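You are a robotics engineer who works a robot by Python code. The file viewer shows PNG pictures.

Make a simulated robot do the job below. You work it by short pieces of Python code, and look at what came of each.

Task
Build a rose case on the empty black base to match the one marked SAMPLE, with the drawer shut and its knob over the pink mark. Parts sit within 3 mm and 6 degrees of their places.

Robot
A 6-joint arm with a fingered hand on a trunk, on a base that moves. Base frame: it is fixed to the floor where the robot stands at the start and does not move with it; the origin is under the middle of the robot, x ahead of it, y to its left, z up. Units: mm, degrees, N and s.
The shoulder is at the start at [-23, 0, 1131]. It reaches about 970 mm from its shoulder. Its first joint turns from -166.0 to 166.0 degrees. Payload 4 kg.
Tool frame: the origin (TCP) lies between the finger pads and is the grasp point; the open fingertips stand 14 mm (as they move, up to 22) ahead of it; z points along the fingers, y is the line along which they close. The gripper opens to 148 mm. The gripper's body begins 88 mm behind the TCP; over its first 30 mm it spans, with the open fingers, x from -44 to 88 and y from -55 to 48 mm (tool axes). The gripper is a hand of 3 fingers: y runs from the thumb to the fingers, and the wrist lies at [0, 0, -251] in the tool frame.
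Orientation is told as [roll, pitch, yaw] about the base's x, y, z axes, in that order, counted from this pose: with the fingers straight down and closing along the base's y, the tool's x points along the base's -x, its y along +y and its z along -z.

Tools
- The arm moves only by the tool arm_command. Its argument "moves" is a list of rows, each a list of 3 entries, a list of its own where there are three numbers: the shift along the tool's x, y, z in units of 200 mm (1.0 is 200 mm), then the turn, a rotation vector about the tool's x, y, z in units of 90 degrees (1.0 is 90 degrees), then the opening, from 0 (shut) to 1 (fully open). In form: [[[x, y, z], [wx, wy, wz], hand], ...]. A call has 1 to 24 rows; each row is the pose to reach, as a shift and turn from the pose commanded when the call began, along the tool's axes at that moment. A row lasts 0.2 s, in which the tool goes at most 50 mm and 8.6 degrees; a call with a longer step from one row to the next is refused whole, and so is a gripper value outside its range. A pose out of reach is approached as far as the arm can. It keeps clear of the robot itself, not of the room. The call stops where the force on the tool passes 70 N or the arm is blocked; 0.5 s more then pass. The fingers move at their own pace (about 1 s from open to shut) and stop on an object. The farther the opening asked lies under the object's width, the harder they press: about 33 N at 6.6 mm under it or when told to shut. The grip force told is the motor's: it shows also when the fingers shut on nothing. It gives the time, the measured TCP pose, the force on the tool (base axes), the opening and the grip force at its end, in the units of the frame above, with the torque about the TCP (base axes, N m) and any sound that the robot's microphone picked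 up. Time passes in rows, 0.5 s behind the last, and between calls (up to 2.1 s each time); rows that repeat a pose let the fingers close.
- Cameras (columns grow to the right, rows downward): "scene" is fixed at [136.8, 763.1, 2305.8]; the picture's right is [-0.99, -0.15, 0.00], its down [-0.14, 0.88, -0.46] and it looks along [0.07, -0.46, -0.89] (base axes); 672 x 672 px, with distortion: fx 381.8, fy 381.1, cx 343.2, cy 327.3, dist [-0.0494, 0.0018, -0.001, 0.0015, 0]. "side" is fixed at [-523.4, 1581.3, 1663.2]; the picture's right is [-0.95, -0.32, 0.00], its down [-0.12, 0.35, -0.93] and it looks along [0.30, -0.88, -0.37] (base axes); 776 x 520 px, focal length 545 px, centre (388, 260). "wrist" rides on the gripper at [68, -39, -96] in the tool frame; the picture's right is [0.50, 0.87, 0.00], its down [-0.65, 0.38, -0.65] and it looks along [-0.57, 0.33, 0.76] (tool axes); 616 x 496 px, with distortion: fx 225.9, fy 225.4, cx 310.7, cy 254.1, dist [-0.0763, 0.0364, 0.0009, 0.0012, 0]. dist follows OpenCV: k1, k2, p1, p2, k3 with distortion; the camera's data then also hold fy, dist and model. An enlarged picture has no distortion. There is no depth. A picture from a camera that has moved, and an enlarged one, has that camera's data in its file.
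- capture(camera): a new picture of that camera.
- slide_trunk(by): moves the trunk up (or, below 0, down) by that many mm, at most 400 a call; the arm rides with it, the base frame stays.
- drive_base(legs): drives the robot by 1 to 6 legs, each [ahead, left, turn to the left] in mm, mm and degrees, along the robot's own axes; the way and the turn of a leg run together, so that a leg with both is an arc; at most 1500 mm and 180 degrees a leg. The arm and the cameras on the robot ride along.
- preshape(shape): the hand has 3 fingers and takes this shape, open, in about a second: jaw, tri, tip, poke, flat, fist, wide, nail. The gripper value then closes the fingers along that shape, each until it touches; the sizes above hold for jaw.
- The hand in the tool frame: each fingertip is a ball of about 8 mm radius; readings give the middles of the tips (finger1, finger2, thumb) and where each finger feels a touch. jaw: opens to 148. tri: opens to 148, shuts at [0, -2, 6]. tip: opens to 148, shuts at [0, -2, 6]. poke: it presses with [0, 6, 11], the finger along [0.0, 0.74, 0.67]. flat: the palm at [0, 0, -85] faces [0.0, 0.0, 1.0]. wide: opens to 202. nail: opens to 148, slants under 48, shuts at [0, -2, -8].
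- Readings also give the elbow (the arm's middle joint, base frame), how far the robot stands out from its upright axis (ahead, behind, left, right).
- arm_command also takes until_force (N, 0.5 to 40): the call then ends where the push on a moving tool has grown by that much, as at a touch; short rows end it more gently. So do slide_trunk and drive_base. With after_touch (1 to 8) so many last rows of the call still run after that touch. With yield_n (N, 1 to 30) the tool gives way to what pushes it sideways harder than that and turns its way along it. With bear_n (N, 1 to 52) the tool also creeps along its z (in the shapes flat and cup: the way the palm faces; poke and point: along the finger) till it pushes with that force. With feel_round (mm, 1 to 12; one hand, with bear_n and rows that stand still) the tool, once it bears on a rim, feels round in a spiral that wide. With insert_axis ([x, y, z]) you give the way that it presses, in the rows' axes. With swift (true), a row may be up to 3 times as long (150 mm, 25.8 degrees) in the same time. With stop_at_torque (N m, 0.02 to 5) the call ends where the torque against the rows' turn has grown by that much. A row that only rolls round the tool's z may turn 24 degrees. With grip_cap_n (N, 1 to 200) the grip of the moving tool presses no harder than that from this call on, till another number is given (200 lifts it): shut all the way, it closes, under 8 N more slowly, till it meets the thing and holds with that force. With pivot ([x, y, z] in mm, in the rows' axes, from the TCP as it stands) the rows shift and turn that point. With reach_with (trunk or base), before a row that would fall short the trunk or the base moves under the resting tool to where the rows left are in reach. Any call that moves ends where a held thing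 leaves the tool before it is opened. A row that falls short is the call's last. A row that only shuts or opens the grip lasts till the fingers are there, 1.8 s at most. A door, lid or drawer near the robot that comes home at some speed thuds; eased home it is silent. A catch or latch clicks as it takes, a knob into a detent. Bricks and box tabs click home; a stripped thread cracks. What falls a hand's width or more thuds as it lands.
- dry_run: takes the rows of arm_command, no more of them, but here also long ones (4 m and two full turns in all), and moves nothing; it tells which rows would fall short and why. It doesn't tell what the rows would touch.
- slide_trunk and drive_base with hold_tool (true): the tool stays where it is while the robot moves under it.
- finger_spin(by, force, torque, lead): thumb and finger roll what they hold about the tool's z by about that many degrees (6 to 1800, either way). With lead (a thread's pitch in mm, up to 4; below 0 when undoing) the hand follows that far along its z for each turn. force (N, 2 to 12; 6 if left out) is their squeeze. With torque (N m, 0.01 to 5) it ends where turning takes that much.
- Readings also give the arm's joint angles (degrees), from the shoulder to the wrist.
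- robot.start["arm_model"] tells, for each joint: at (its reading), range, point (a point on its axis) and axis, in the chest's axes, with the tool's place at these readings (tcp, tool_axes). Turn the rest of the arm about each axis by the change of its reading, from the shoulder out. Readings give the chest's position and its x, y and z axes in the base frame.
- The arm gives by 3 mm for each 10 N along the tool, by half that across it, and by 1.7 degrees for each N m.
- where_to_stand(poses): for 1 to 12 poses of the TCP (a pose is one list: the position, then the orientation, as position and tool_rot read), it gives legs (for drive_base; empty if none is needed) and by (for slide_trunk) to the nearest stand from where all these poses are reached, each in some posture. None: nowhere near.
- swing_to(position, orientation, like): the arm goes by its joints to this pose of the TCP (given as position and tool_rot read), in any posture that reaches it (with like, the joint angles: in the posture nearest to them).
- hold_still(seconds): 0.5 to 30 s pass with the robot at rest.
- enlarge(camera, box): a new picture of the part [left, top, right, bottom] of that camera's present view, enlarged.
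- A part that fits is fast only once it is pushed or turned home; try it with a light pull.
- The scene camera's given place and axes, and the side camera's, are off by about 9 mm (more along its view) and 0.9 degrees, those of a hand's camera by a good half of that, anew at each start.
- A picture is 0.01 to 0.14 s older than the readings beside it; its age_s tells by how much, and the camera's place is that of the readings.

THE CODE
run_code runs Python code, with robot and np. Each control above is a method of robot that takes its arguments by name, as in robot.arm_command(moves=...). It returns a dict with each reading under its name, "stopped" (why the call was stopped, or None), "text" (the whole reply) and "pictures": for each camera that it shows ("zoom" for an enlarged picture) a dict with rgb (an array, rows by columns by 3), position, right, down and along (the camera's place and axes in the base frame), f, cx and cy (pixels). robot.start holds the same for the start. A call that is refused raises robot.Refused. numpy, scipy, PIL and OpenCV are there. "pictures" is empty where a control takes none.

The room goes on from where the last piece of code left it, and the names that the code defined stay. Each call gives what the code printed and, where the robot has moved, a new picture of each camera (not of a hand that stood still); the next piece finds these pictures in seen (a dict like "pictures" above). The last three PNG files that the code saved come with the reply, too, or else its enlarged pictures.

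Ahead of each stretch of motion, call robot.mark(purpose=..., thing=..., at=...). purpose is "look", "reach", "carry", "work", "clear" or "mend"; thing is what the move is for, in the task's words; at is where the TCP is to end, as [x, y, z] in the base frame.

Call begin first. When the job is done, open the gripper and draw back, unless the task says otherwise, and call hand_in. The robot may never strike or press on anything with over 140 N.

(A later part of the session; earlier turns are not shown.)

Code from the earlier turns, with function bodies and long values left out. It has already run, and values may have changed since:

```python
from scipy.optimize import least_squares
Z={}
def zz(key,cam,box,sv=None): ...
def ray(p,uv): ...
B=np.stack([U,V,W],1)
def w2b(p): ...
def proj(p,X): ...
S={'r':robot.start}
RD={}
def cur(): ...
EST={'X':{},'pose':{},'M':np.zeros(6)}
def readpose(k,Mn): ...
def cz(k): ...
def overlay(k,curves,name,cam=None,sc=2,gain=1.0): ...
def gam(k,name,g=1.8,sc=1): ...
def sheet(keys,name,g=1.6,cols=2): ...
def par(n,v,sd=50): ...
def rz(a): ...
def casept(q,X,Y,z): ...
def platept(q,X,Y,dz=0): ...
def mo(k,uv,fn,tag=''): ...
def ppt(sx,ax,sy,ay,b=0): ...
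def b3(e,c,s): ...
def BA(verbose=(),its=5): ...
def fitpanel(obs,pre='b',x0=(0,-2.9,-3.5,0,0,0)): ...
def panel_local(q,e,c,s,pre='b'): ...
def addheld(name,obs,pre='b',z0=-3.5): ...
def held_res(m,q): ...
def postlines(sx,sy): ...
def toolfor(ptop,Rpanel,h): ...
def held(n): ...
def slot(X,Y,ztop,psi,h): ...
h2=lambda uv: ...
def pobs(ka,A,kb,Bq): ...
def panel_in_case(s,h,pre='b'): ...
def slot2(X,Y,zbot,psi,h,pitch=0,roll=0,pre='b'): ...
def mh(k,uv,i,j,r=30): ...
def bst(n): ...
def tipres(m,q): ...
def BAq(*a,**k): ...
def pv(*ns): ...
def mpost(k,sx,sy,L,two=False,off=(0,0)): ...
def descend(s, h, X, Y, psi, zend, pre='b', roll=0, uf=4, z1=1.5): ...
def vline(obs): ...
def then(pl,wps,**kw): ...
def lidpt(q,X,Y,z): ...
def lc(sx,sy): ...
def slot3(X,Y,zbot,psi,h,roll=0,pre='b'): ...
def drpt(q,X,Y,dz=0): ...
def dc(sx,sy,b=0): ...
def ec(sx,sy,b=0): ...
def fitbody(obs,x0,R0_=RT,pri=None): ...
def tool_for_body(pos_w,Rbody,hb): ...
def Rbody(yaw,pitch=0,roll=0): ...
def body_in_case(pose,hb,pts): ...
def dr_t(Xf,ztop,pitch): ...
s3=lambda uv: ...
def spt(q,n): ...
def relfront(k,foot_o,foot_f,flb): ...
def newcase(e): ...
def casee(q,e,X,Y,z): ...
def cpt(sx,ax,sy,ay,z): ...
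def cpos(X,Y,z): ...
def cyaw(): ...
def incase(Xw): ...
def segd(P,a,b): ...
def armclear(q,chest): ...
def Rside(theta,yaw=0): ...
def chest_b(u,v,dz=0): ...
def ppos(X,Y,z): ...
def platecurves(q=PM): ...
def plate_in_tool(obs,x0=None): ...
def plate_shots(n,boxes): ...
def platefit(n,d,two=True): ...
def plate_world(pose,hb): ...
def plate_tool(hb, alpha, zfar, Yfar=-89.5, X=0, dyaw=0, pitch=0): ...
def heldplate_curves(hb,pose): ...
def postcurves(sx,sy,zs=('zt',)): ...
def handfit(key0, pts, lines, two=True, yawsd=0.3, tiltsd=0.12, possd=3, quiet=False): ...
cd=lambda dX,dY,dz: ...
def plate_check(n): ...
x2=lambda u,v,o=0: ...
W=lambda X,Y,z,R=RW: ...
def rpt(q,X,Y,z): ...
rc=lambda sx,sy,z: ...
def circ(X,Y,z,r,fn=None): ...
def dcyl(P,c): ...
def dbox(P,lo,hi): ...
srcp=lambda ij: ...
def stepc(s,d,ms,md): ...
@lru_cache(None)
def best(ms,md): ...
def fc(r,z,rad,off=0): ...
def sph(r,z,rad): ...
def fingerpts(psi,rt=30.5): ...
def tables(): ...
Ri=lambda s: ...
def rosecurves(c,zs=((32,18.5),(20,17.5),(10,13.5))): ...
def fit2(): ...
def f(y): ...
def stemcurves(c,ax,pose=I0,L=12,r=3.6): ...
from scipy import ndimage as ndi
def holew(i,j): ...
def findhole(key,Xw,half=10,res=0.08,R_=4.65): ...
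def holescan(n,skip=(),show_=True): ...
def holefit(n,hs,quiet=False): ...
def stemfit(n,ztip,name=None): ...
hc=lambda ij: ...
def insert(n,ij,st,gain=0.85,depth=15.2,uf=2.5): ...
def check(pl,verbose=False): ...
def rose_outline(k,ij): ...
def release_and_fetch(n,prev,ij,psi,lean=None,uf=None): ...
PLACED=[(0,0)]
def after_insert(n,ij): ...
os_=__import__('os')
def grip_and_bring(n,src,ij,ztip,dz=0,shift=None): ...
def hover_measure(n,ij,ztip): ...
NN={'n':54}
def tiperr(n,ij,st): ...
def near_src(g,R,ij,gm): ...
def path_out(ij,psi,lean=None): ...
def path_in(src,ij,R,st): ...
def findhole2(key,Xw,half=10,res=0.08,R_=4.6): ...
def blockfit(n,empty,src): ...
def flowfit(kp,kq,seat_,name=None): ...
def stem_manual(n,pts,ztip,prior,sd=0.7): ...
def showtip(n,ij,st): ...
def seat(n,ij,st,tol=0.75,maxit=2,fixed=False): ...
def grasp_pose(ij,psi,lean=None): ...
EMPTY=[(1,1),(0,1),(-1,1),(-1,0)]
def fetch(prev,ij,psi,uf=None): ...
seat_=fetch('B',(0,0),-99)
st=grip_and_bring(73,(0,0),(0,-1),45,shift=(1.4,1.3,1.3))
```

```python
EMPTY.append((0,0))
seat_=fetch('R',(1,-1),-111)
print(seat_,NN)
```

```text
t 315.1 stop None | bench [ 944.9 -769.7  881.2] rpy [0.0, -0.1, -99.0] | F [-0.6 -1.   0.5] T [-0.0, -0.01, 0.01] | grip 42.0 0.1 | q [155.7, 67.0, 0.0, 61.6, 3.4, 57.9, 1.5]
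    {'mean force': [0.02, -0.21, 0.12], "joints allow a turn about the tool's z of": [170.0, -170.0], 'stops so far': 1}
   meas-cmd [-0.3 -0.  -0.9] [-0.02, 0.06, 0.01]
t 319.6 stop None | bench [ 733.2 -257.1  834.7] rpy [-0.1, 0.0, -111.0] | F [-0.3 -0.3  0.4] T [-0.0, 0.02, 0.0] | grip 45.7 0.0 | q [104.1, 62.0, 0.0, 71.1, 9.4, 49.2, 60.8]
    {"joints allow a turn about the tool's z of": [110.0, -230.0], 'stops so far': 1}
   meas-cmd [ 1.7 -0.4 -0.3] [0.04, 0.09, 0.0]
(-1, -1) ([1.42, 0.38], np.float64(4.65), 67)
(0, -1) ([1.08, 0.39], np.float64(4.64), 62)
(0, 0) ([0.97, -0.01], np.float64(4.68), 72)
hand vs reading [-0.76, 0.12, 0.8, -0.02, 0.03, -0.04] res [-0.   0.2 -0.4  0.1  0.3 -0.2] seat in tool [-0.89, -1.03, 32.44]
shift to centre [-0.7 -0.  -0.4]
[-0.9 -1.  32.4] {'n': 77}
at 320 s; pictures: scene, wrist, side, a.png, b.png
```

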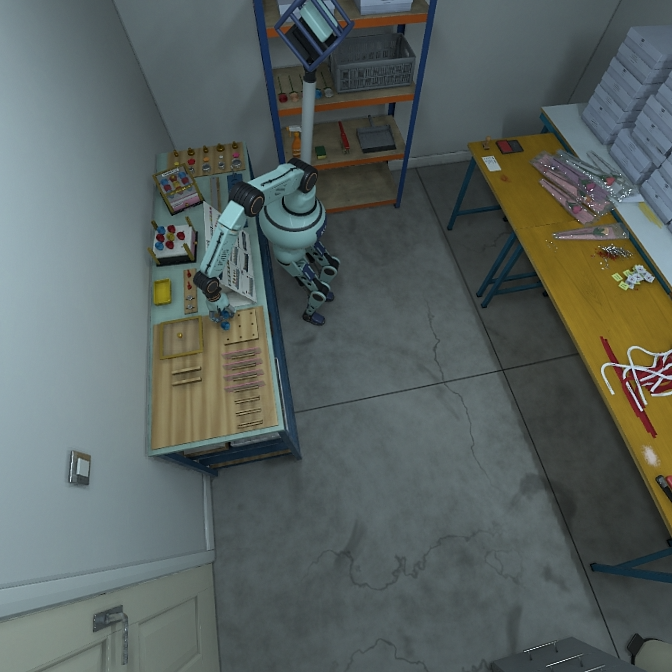

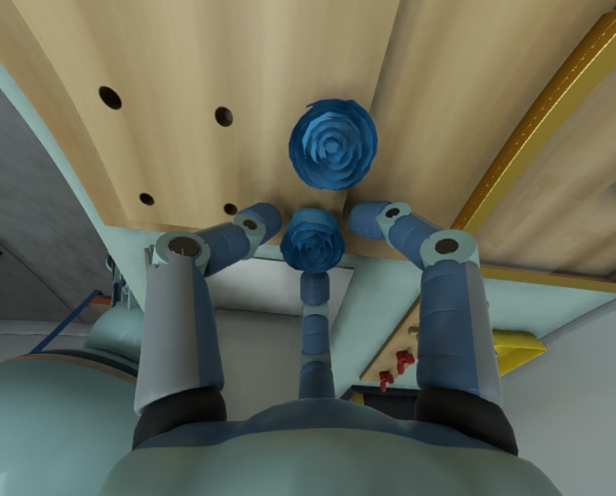

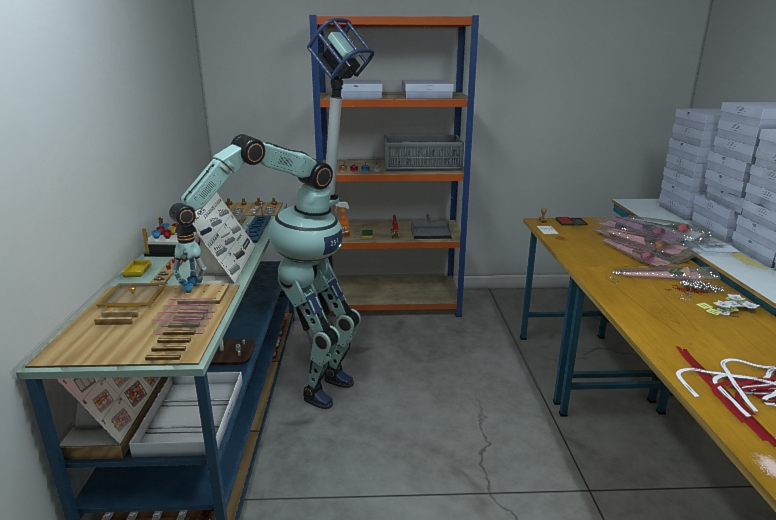

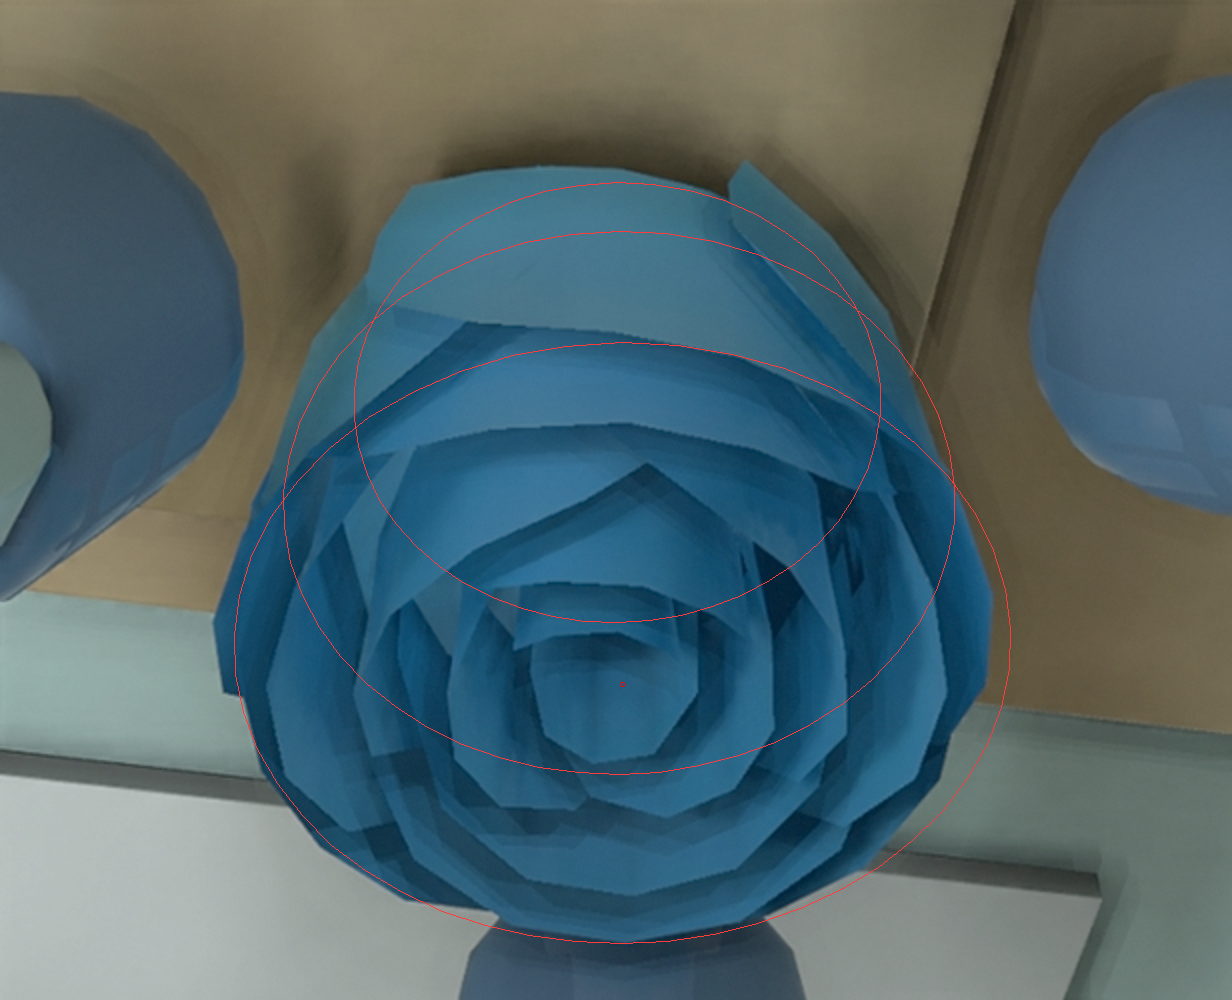

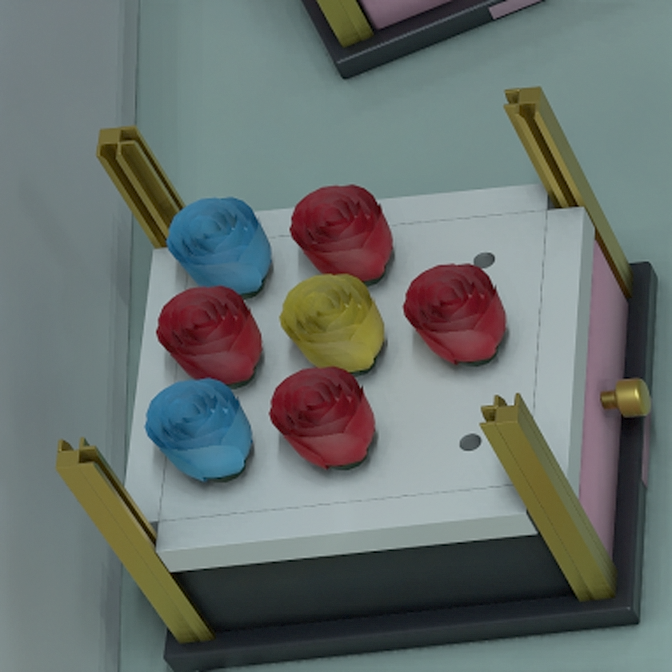

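```python
def rimfit(n,ij,span=70,R_=4.62,c0=(0,0)):
    k='w%d_st'%n;cam=cz(k);a=np.asarray(Z[k]['rgb']).astype(float);gr=ndi.gaussian_filter(a.mean(2),0.7);sat=(a.max(2)-a.min(2))/(a.max(2)+1)
    Xw=holew(*ij);o,_=ray(cam,(300,250));dv=w2b(o)-w2b(Xw);a0=np.arctan2(dv[1],dv[0]);best=None
    def pts(c,rr,an):
        P=np.stack([c[0]+np.outer(np.cos(an),rr),c[1]+np.outer(np.sin(an),rr),np.zeros((len(an),len(rr)))],-1).reshape(-1,3);uv=proj(cam,Xw+P@B.T)
        f=lambda im:ndi.map_coordinates(im,[uv[:,1],uv[:,0]],order=1,mode='nearest').reshape(len(an),len(rr));return f(gr),f(sat)
    an=a0+np.radians(np.linspace(-span,span,45))
    for x in np.arange(-3.5,3.6,0.25):
        for y in np.arange(-3.5,3.6,0.25):
            g,s=pts((x,y),np.array([R_-0.3,R_+0.3]),an);sc=np.sum(np.clip(g[:,1]-g[:,0],-5,30)*(s[:,1]<0.2))
            if best is None or sc>best[0]: best=(sc,np.array([x,y]))
    c=best[1]
    for it in range(2):
        rr=np.arange(R_-0.6,R_+0.6,0.03);g,s=pts(c,rr,an);d=ndi.gaussian_filter1d(g,2,axis=1,order=1);m=d.argmax(1);ok=(d.max(1)>0.5)&(s[:,-1]<0.2)&(m>1)&(m<len(rr)-2)
        E=(c+np.stack([np.cos(an),np.sin(an)],1)*rr[m][:,None])[ok]
        if len(E)<12: return None
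        s=least_squares(lambda x:np.hypot(*(E-x).T)-R_,c,loss='soft_l1',f_scale=0.06);c=s.x
    return dict(d=c,r=R_,n=int((abs(s.fun)<0.15).sum()),uv=proj(cam,Xw+B@[c[0],c[1],0])[0])
def hover_measure(n,ij,ztip):
    hs=holescan(n,skip=PLACED+[ij],show_=False);st=stemfit(n,ztip)
    h=rimfit(n,ij);print('target hole',None if h is None else (np.round(h['d'],2).tolist(),h['n']))
    if len(hs)<2 and h is not None and h['n']>=14: hs[ij]=('w%d_st'%n,h)
    po=holefit(n,hs) if hs else None
    if po is not None and st is not None:
        print('tip - hole',w2b(po[0]+po[1]@st-holew(*ij)),'| hand - cmd',None if S['cmd'] is None else w2b(po[0]-S['cmd'][0]))
        overlay('w%d_st'%n,[hc(ij)]+stemcurves(st-[0,0,14],[0,0,1],po,L=14,r=4)[2:3],'a.png',gain=1.4)
    else: gam('w%d_st'%n,'a.png',1.4,2)
    if os_.path.exists('holes.png'): os_.remove('holes.png')
    return st
for n,ij in((73,(0,-1)),(74,(0,-1)),(75,(0,-1)),(66,(1,-1)),(68,(1,-1))):
    h=rimfit(n,ij);print(n,None if h is None else (h['d'],h['n']))
st=grip_and_bring(78,(1,-1),(-1,-1),45.3)
NN['n']=78
print(st)
```

```text
73 (array([ 0., -0.]), 45)
74 (array([-0. , -0.1]), 45)
75 (array([ 0.3, -0. ]), 45)
66 (array([-0. , -0.1]), 45)
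68 (array([ 0.1, -0.1]), 45)
t 321.0 stop None | bench [ 731.4 -257.2  835.2] rpy [-0.1, 0.0, -111.0] | F [-0.1  0.8  0.1] T [-0.01, 0.01, 0.01] | grip 32.4 9.9 | q [104.1, 62.0, 0.0, 71.1, 9.4, 49.1, 60.8]
    {'mean force': [-0.39, -0.18, -0.02], 'touch': [[15.8, 9.2, 4.2], [-15.7, 9.3, 5.6], [0.5, -16.6, 5.7]], "joints allow a turn about the tool's z of": [110.0, -230.0], 'stops so far': 1}
   meas-cmd [-0.1 -0.5  0.2] [0.04, 0.09, 0.0]
23 rows; min clearance {'fore': 35, 'elb': 188, 'up': 235, 'hand': 5, 'cam': 109, 'fing': 36} reach 692
t 326.1 stop None | bench [ 901.  -766.9  900. ] rpy [-0.1, 0.0, -111.0] | F [1.1 0.1 0.7] T [-0.01, 0.0, -0.01] | grip 32.4 10.2 | q [155.9, 58.3, 0.0, 76.5, 3.8, 52.0, 12.8]
    {'touch': [[15.2, 7.9, 4.3], [-16.1, 8.5, 4.5], [-0.4, -15.9, 6.1]], "joints allow a turn about the tool's z of": [160.0, -180.0], 'stops so far': 1}
   meas-cmd [2.  0.2 0.2] [0.04, 0.09, 0.0]
stem tip in tool [-1.92, 0.02] n 37 med 0.12
target hole ([-0.66, -0.14], 45)
holes [(-1, -1)] hand vs reading [0.66, 0.14, -0.0, 0.0, -0.0, 0.0] sd [0.12, 0.39, 0.69] res [ 0. -0.]
tip - hole [ 1.7 -0.8  4. ] | hand - cmd [ 2.   0.6 -0. ]
[-1.9  0.  45.3]
at 326 s; pictures: scene, wrist, side, a.png
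```

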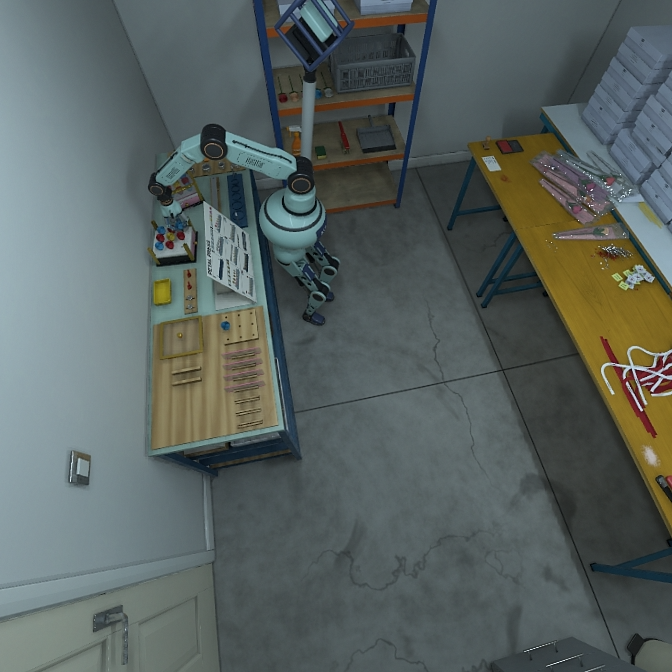

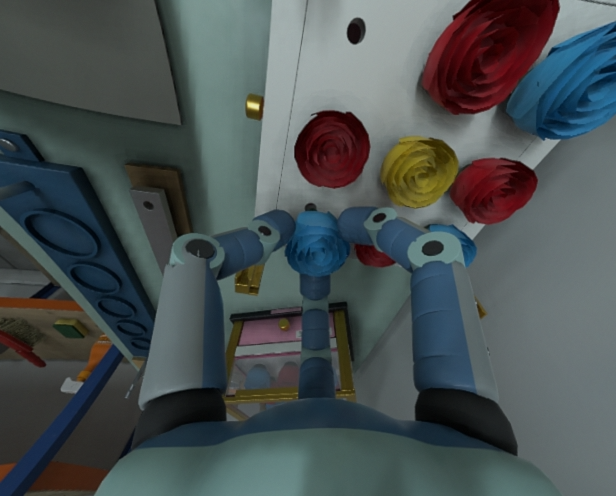

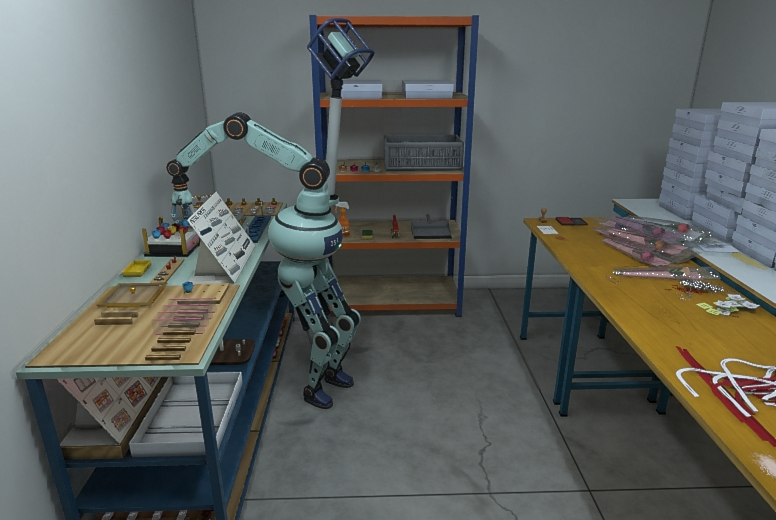

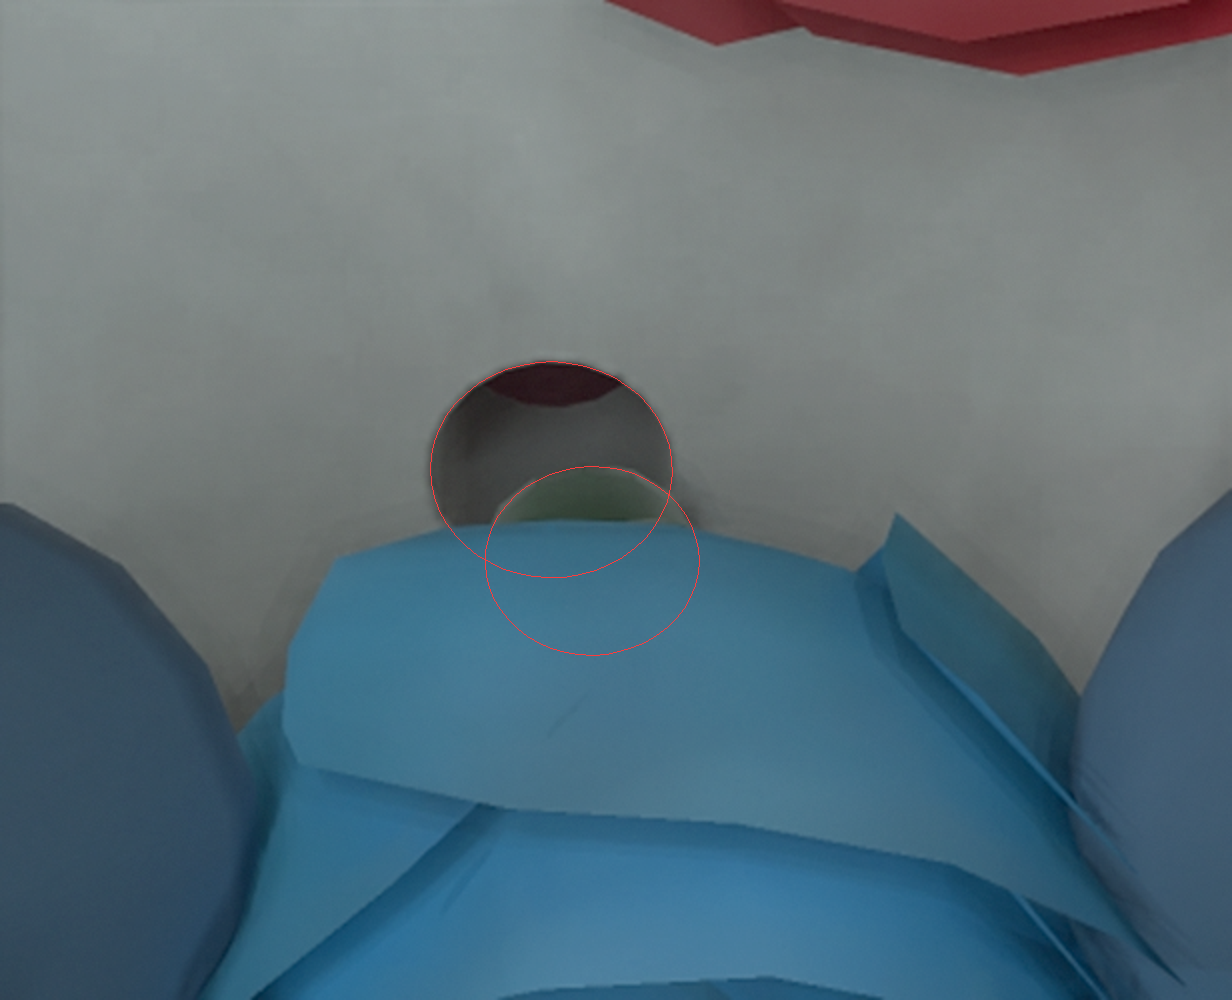

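```python
seat(78,(-1,-1),st,fixed=True)
print(PLACED,NN)
```

```text
t 326.9 stop None | bench [ 898.8 -767.8  897.2] rpy [-0.1, 0.0, -111.0] | F [-0.3 -0.4 -0.4] T [0.01, -0.04, -0.01] | grip 32.5 10.0 | q [156.0, 58.3, 0.0, 77.0, 3.8, 51.5, 12.7]
    {'touch': [[15.7, 10.0, 5.0], [-15.9, 8.8, 5.0], [0.1, -15.7, 6.3]], "joints allow a turn about the tool's z of": [160.0, -180.0], 'stops so far': 1}
   meas-cmd [-0.7 -2.  -0.4] [-0.03, -0.01, 0.0]
stem tip in tool [-2.01, 0.21] n 34 med 0.1
target hole ([-0.73, -0.53], 45)
holes [(-1, -1)] hand vs reading [0.73, 0.52, -0.03, 0.0, -0.0, 0.0] sd [0.12, 0.4, 0.69] res [ 0. -0.]
tip - hole [ 0.  -1.2  1.3] | hand - cmd [-0.3 -1.  -0.5]
  now [-0.1 -1.1  1.3]
t 327.6 stop None | bench [ 898.8 -765.   896.3] rpy [-0.1, 0.0, -111.0] | F [-0.  -0.1  0.4] T [0.04, -0.0, 0.05] | grip 32.5 9.5 | q [155.8, 58.3, 0.0, 77.0, 3.8, 51.5, 12.9]
    {'touch': [[15.4, 8.5, 5.3], [-16.0, 9.6, 4.8], [-0.2, -15.9, 6.3]], "joints allow a turn about the tool's z of": [160.0, -180.0], 'stops so far': 1}
   meas-cmd [-0.5  0.8 -0.8] [0.01, -0.03, -0.02]
stem tip in tool [-1.7, -0.18] n 37 med 0.15
target hole ([-0.68, 0.95], 45)
holes [(-1, -1)] hand vs reading [0.67, -0.9, 0.07, -0.0, -0.0, 0.0] sd [0.12, 0.4, 0.69] res [0. 0.]
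tip - hole [0.1 0.1 1.1] | hand - cmd [ 0.2 -0.  -0.2]
  now [ 0.2 -0.1  1.1]
t 329.6 stop stopped in row 6: the force on the tool changed by as much as was asked; the commanded pose now lies on the row's line, as far along as the tool got | bench [ 899.2 -765.6  882.2] rpy [-0.1, 0.0, -111.0] | F [0.4 0.1 1.3] T [0.01, -0.03, 0.01] | grip 32.6 9.5 | q [155.7, 59.6, 0.0, 77.2, 3.9, 49.9, 12.8]
    {'touch': [[15.4, 9.6, 5.0], [-15.8, 9.2, 5.4], [0.1, -17.2, 6.4]], "joints allow a turn about the tool's z of": [160.0, -180.0], 'stops so far': 1, 'stopped in row 6': "the force on the tool changed by as much as was asked; the commanded pose now lies on the row's line, as far along as the tool got"}
sank 13.0
a.png ['w81_r', 'd_r81'] tile 776 520
[(0, 0), (1, 0), (1, 1), (-1, 0), (0, 1), (1, -1), (0, -1), (-1, -1)] {'n': 81}
at 330 s; pictures: scene, wrist, side, a.png
```

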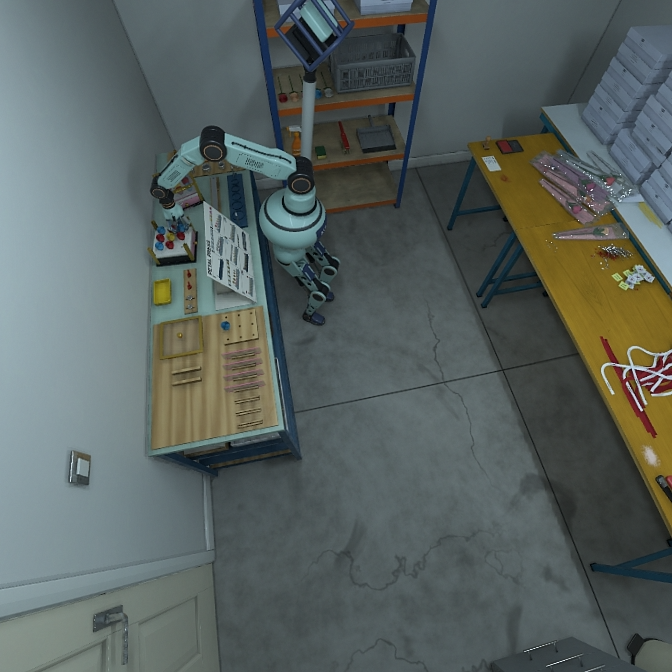

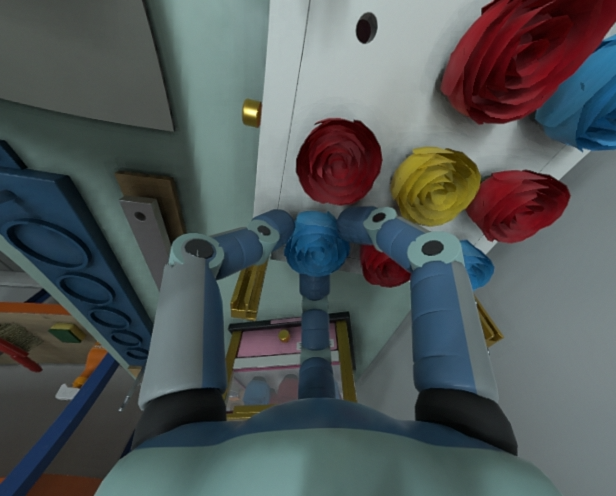

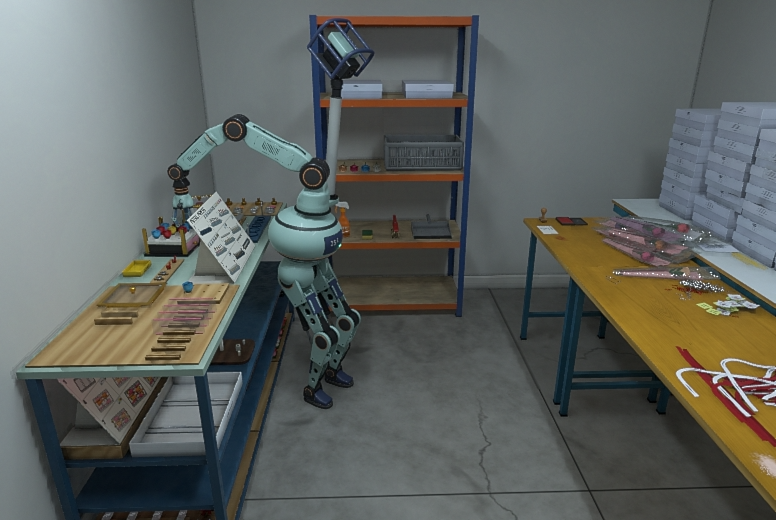

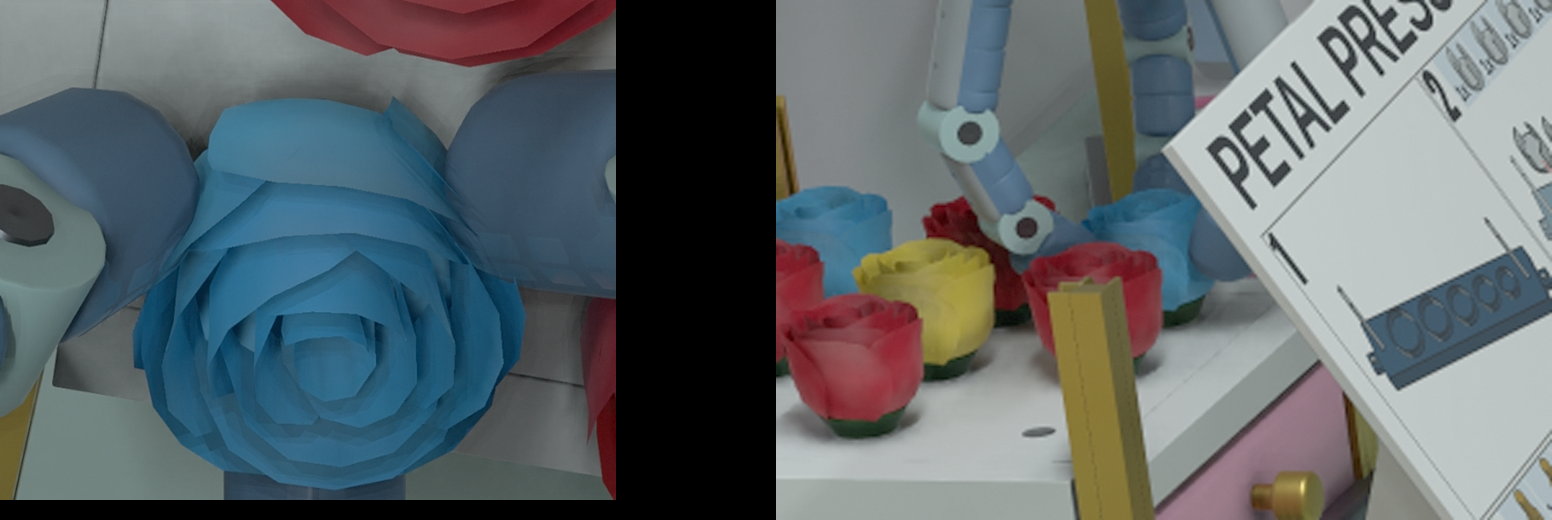

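```python
EMPTY.append((1,-1))
seat_=fetch('B',(1,0),-69)
print(seat_,NN)
```

```text
t 330.7 stop None | bench [ 899.2 -765.6  882. ] rpy [-0.1, 0.0, -111.0] | F [-0.9  0.   0.6] T [-0.01, -0.01, 0.01] | grip 41.8 0.2 | q [155.7, 59.6, 0.0, 77.2, 3.9, 50.0, 12.8]
    {'mean force': [0.08, 0.19, 0.49], "joints allow a turn about the tool's z of": [160.0, -180.0], 'stops so far': 1}
   meas-cmd [ 0.6 -0.3  0.1] [-0.02, 0.01, 0.03]
t 335.2 stop None | bench [ 730.7 -202.9  834.4] rpy [0.3, -0.1, -68.6] | F [-0.  -0.3 -0.3] T [-0.0, 0.02, -0.01] | grip 45.0 0.0 | q [100.6, 67.9, 0.0, 57.4, 8.4, 56.2, 23.4]
    {"joints allow a turn about the tool's z of": [140.0, -190.0], 'stops so far': 1}
   meas-cmd [-0.6 -2.5 -0.6] [0.02, -0.32, 0.4]
(1, 1) ([0.48, -0.52], np.float64(4.66), 72)
(0, 1) ([0.54, -0.61], np.float64(4.7), 72)
(0, -1) ([0.6, -0.48], np.float64(4.64), 72)
(0, 0) ([0.53, -0.55], np.float64(4.71), 72)
(1, -1) ([0.53, -0.46], np.float64(4.61), 71)
hand vs reading [-0.57, 0.56, 0.11, -0.01, 0.01, -0.04] res [-0.4  0.2  0.1 -0.3 -0.1 -0.   0.3  0.2  0.1  0. ] seat in tool [0.2, 1.64, 31.53]
shift to centre [1.6 1.5 0.5]
[ 0.2  1.6 31.5] {'n': 82}
at 335 s; pictures: scene, wrist, side, a.png, b.png
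```

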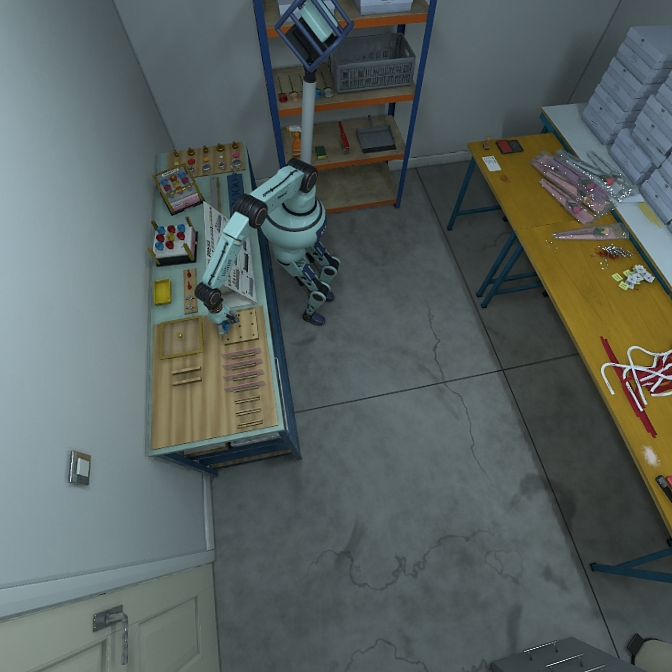

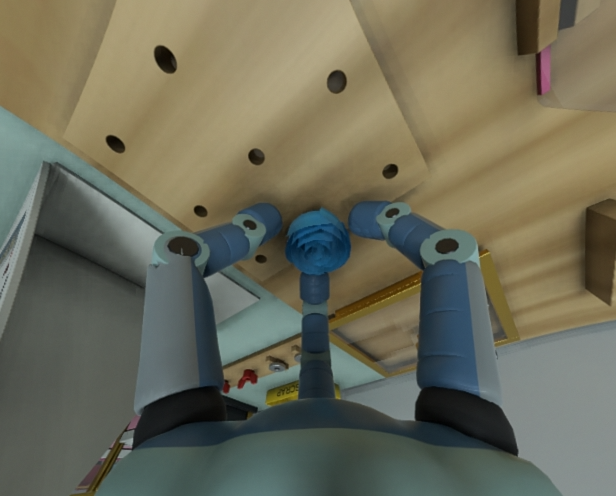

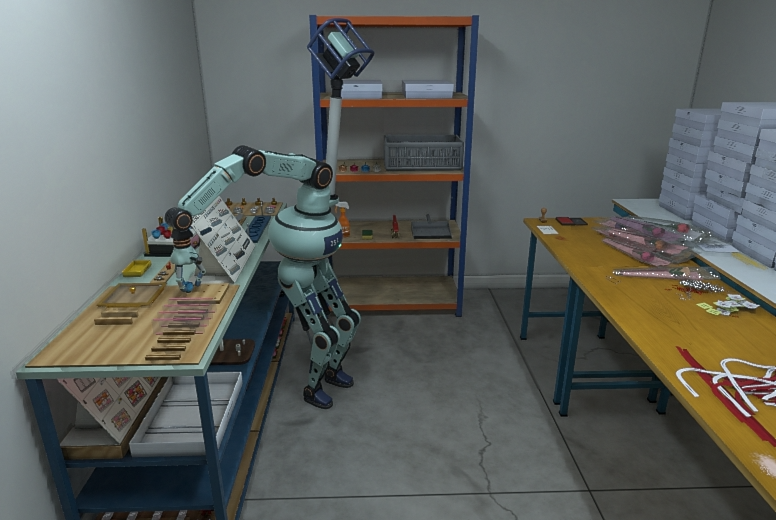

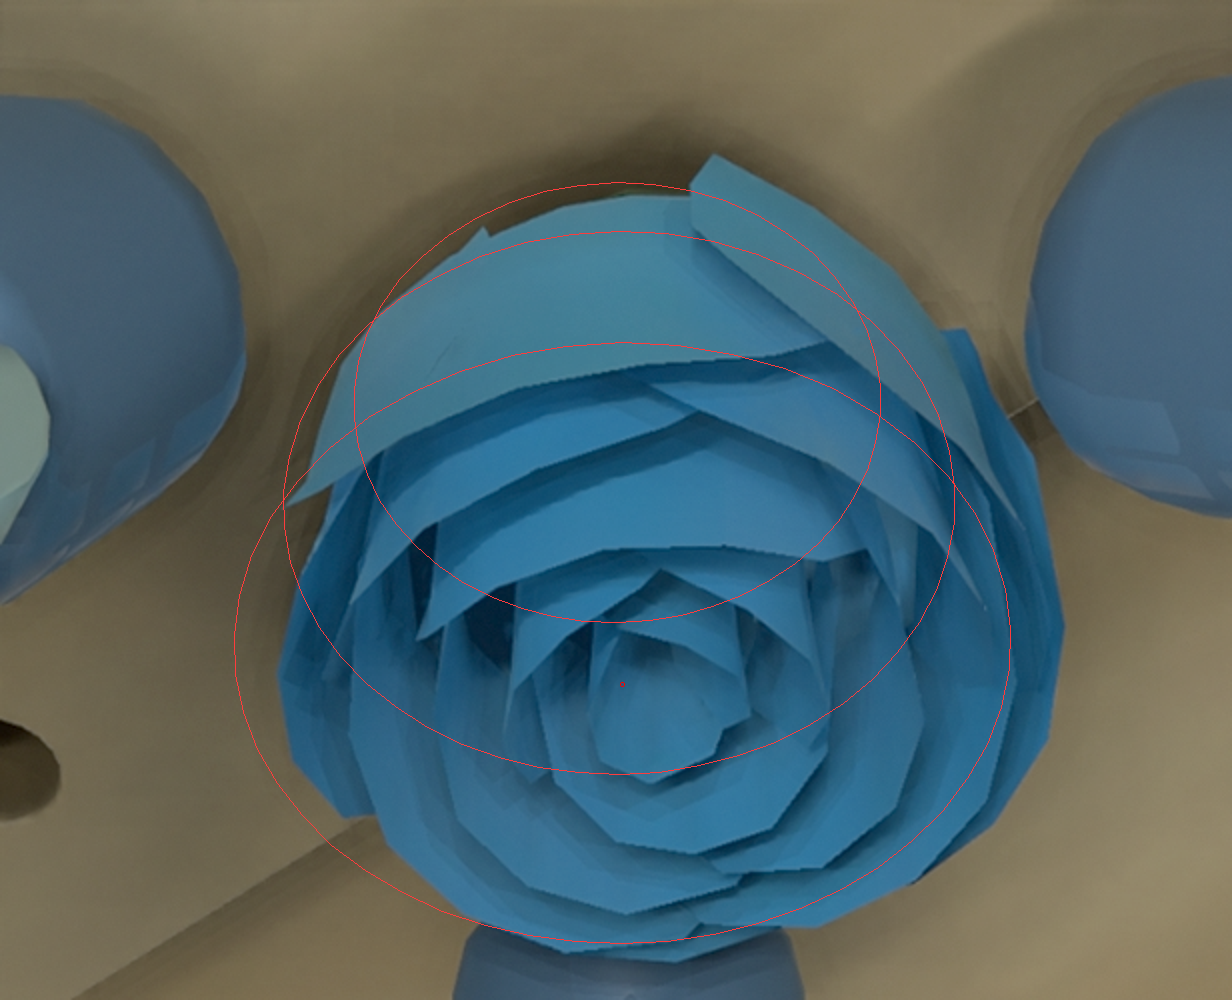

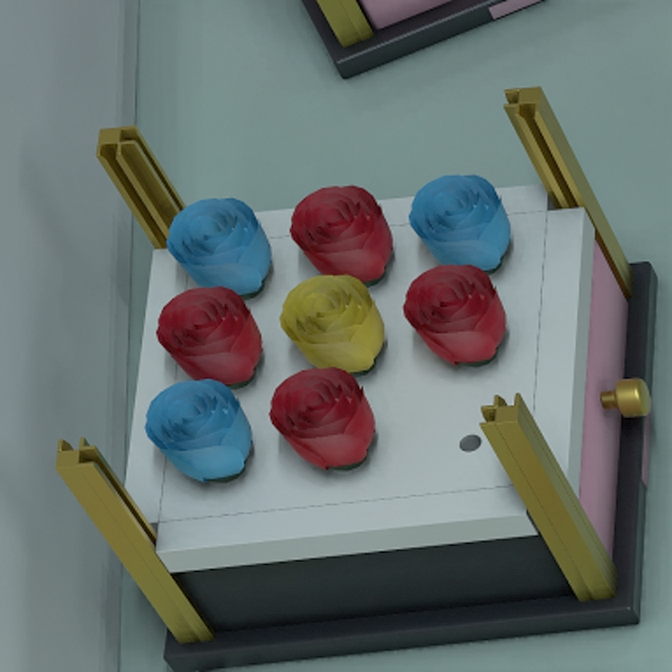

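```python
RD['w82_cp']=S['r'];zz('w82_cp','wrist',[466,0,616,120]);gam('w82_cp','c.png',1.3,2)
st=grip_and_bring(83,(1,0),(-1,1),45,shift=(1.3,1.0,0.4))
NN['n']=83
print(st)
```

```text
t 335.6 stop None | bench [ 730.5 -202.4  835.5] rpy [0.3, -0.1, -68.6] | F [-0.7  0.5 -0.4] T [-0.02, 0.01, -0.01] | grip 45.0 0.1 | q [100.7, 68.0, 0.0, 56.9, 8.4, 56.6, 23.5]
    {"joints allow a turn about the tool's z of": [140.0, -190.0], 'stops so far': 1}
   meas-cmd [-2.1 -3.   0.1] [0.02, -0.32, 0.4]
t 336.7 stop None | bench [ 730.5 -202.3  835.5] rpy [0.3, -0.1, -68.6] | F [ 0.   0.1 -0.1] T [0.01, 0.01, 0.02] | grip 33.0 9.9 | q [100.7, 68.0, 0.0, 56.9, 8.4, 56.6, 23.5]
    {'mean force': [0.02, 0.13, 0.47], 'touch': [[16.9, 8.4, 5.6], [-12.7, 7.7, 6.2], [-0.5, -18.6, 4.7]], "joints allow a turn about the tool's z of": [140.0, -190.0], 'stops so far': 1}
   meas-cmd [-2.1 -2.9  0.1] [0.02, -0.32, 0.4]
20 rows; min clearance {'fore': 78, 'elb': 172, 'up': 233, 'hand': 42, 'cam': 47, 'fing': 45} reach 691
t 341.1 stop None | bench [ 905.3 -668.   899.2] rpy [0.3, -0.1, -68.6] | F [-0.6  0.   0.8] T [0.02, 0.0, -0.02] | grip 32.2 9.6 | q [146.6, 57.9, 0.0, 76.1, 5.1, 52.0, -21.1]
    {'touch': [[16.0, 8.7, 5.3], [-13.8, 7.5, 5.9], [0.0, -17.8, 4.7]], "joints allow a turn about the tool's z of": [190.0, -150.0], 'stops so far': 1}
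   meas-cmd [-0.7 -0.8 -0.3] [0.02, -0.32, 0.4]
stem tip in tool [-0.18, 0.46] n 22 med 0.07
target hole ([-0.64, 0.17], 44)
holes [(-1, 1)] hand vs reading [0.62, -0.16, 0.04, -0.0, -0.0, -0.0] sd [0.32, 0.25, 0.69] res [0. 0.]
tip - hole [ 0.6 -0.2  3.7] | hand - cmd [-0.2 -0.7 -0.3]
[-0.2  0.5 45. ]
at 341 s; pictures: scene, wrist, side, c.png, a.png
```

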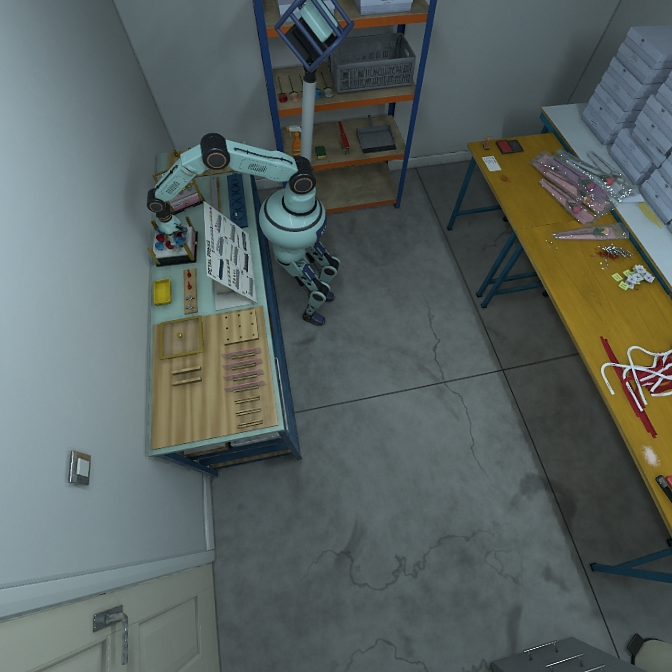

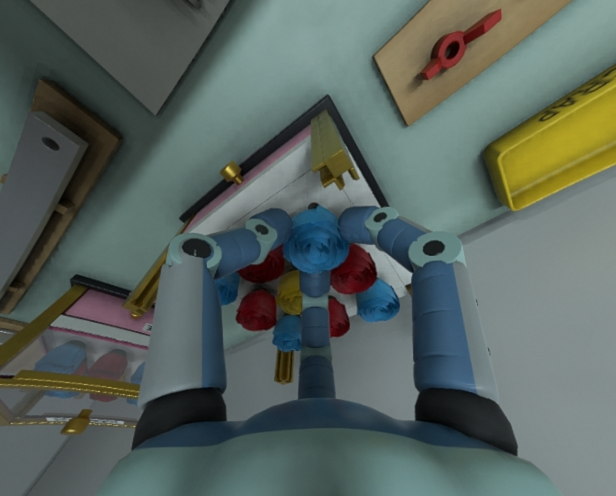

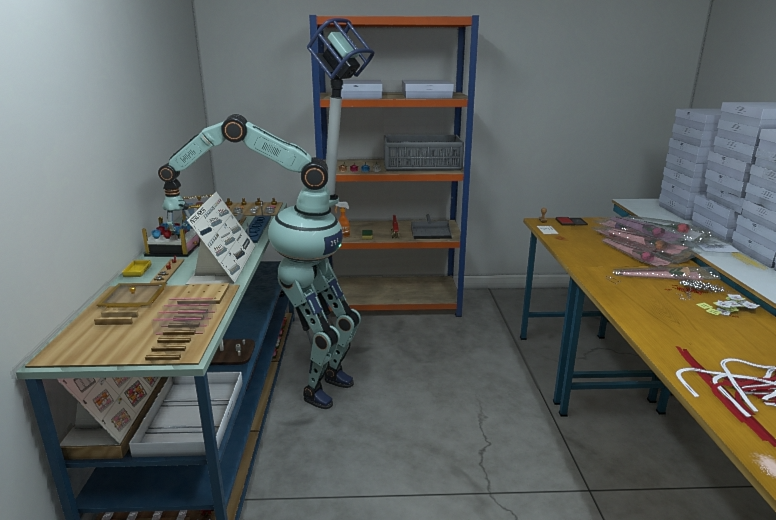

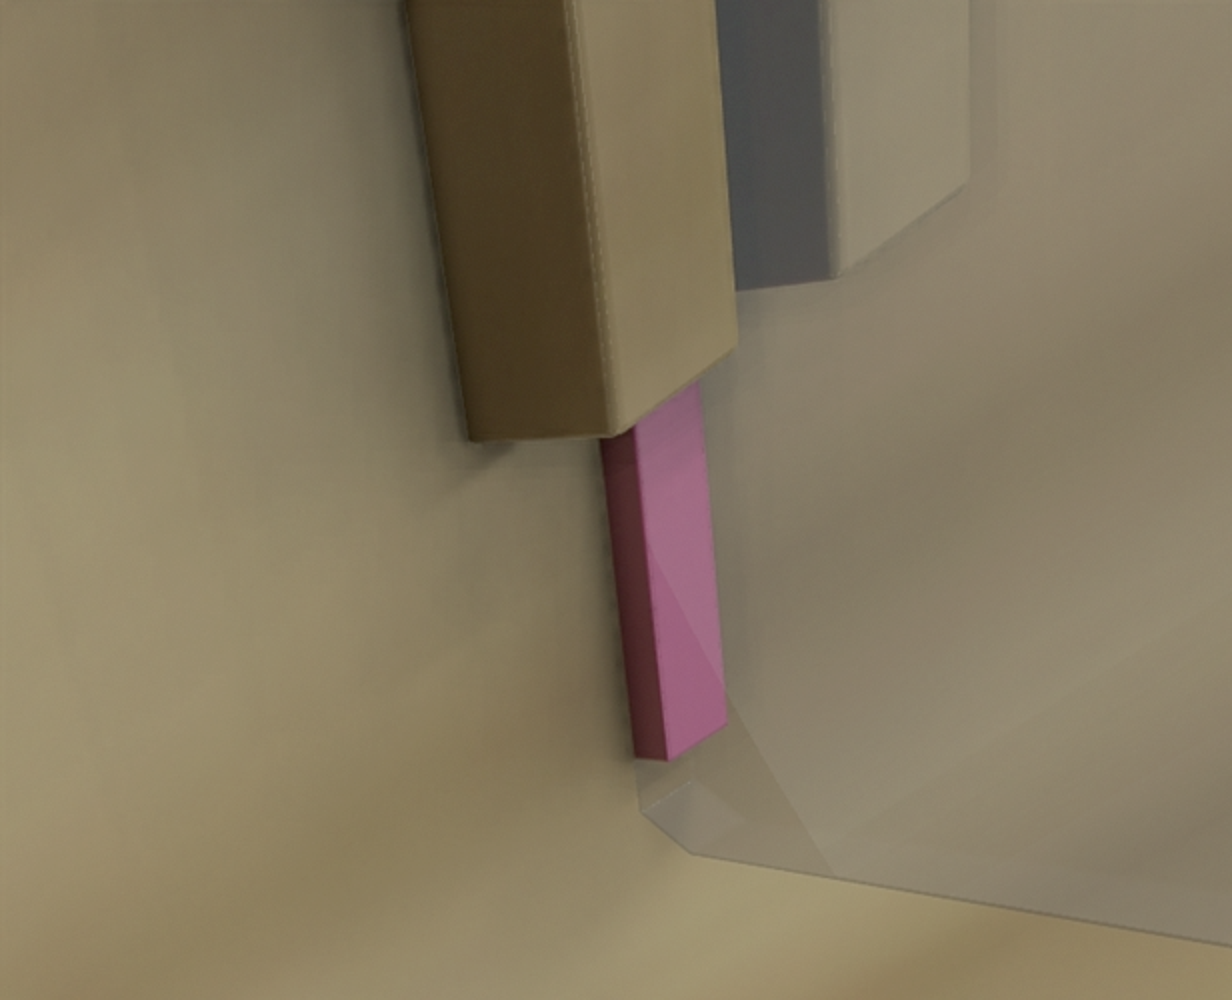

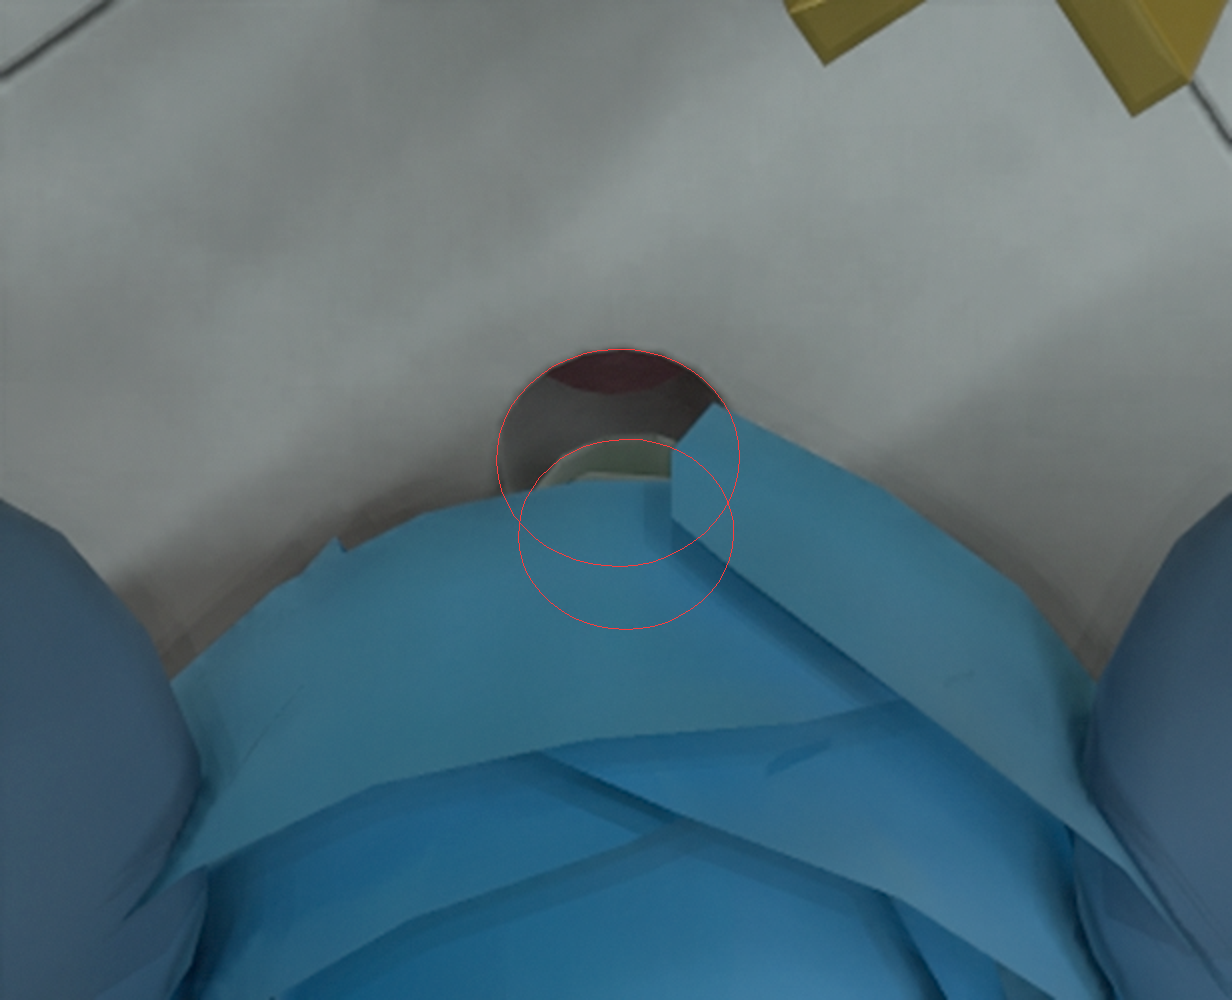

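```python
seat(83,(-1,1),st,fixed=True)
print(PLACED,NN)
```

```text
t 343.1 stop stopped in row 6: the force on the tool changed by as much as was asked; the commanded pose now lies on the row's line, as far along as the tool got | bench [ 906.8 -667.2  881.7] rpy [0.3, 0.0, -68.6] | F [-0.1 -0.2  0.5] T [0.02, 0.02, 0.01] | grip 32.2 10.3 | q [146.5, 59.6, 0.0, 76.0, 5.2, 50.4, -21.1]
    {'touch': [[16.1, 9.5, 4.8], [-13.6, 8.1, 6.8], [0.8, -17.3, 5.2]], "joints allow a turn about the tool's z of": [190.0, -150.0], 'stops so far': 1, 'stopped in row 6': "the force on the tool changed by as much as was asked; the commanded pose now lies on the row's line, as far along as the tool got"}
sank 13.8
a.png ['w84_r', 'd_r84'] tile 776 520
[(0, 0), (1, 0), (1, 1), (-1, 0), (0, 1), (1, -1), (0, -1), (-1, -1), (-1, 1)] {'n': 84}
at 343 s; pictures: scene, wrist, side, a.png
```

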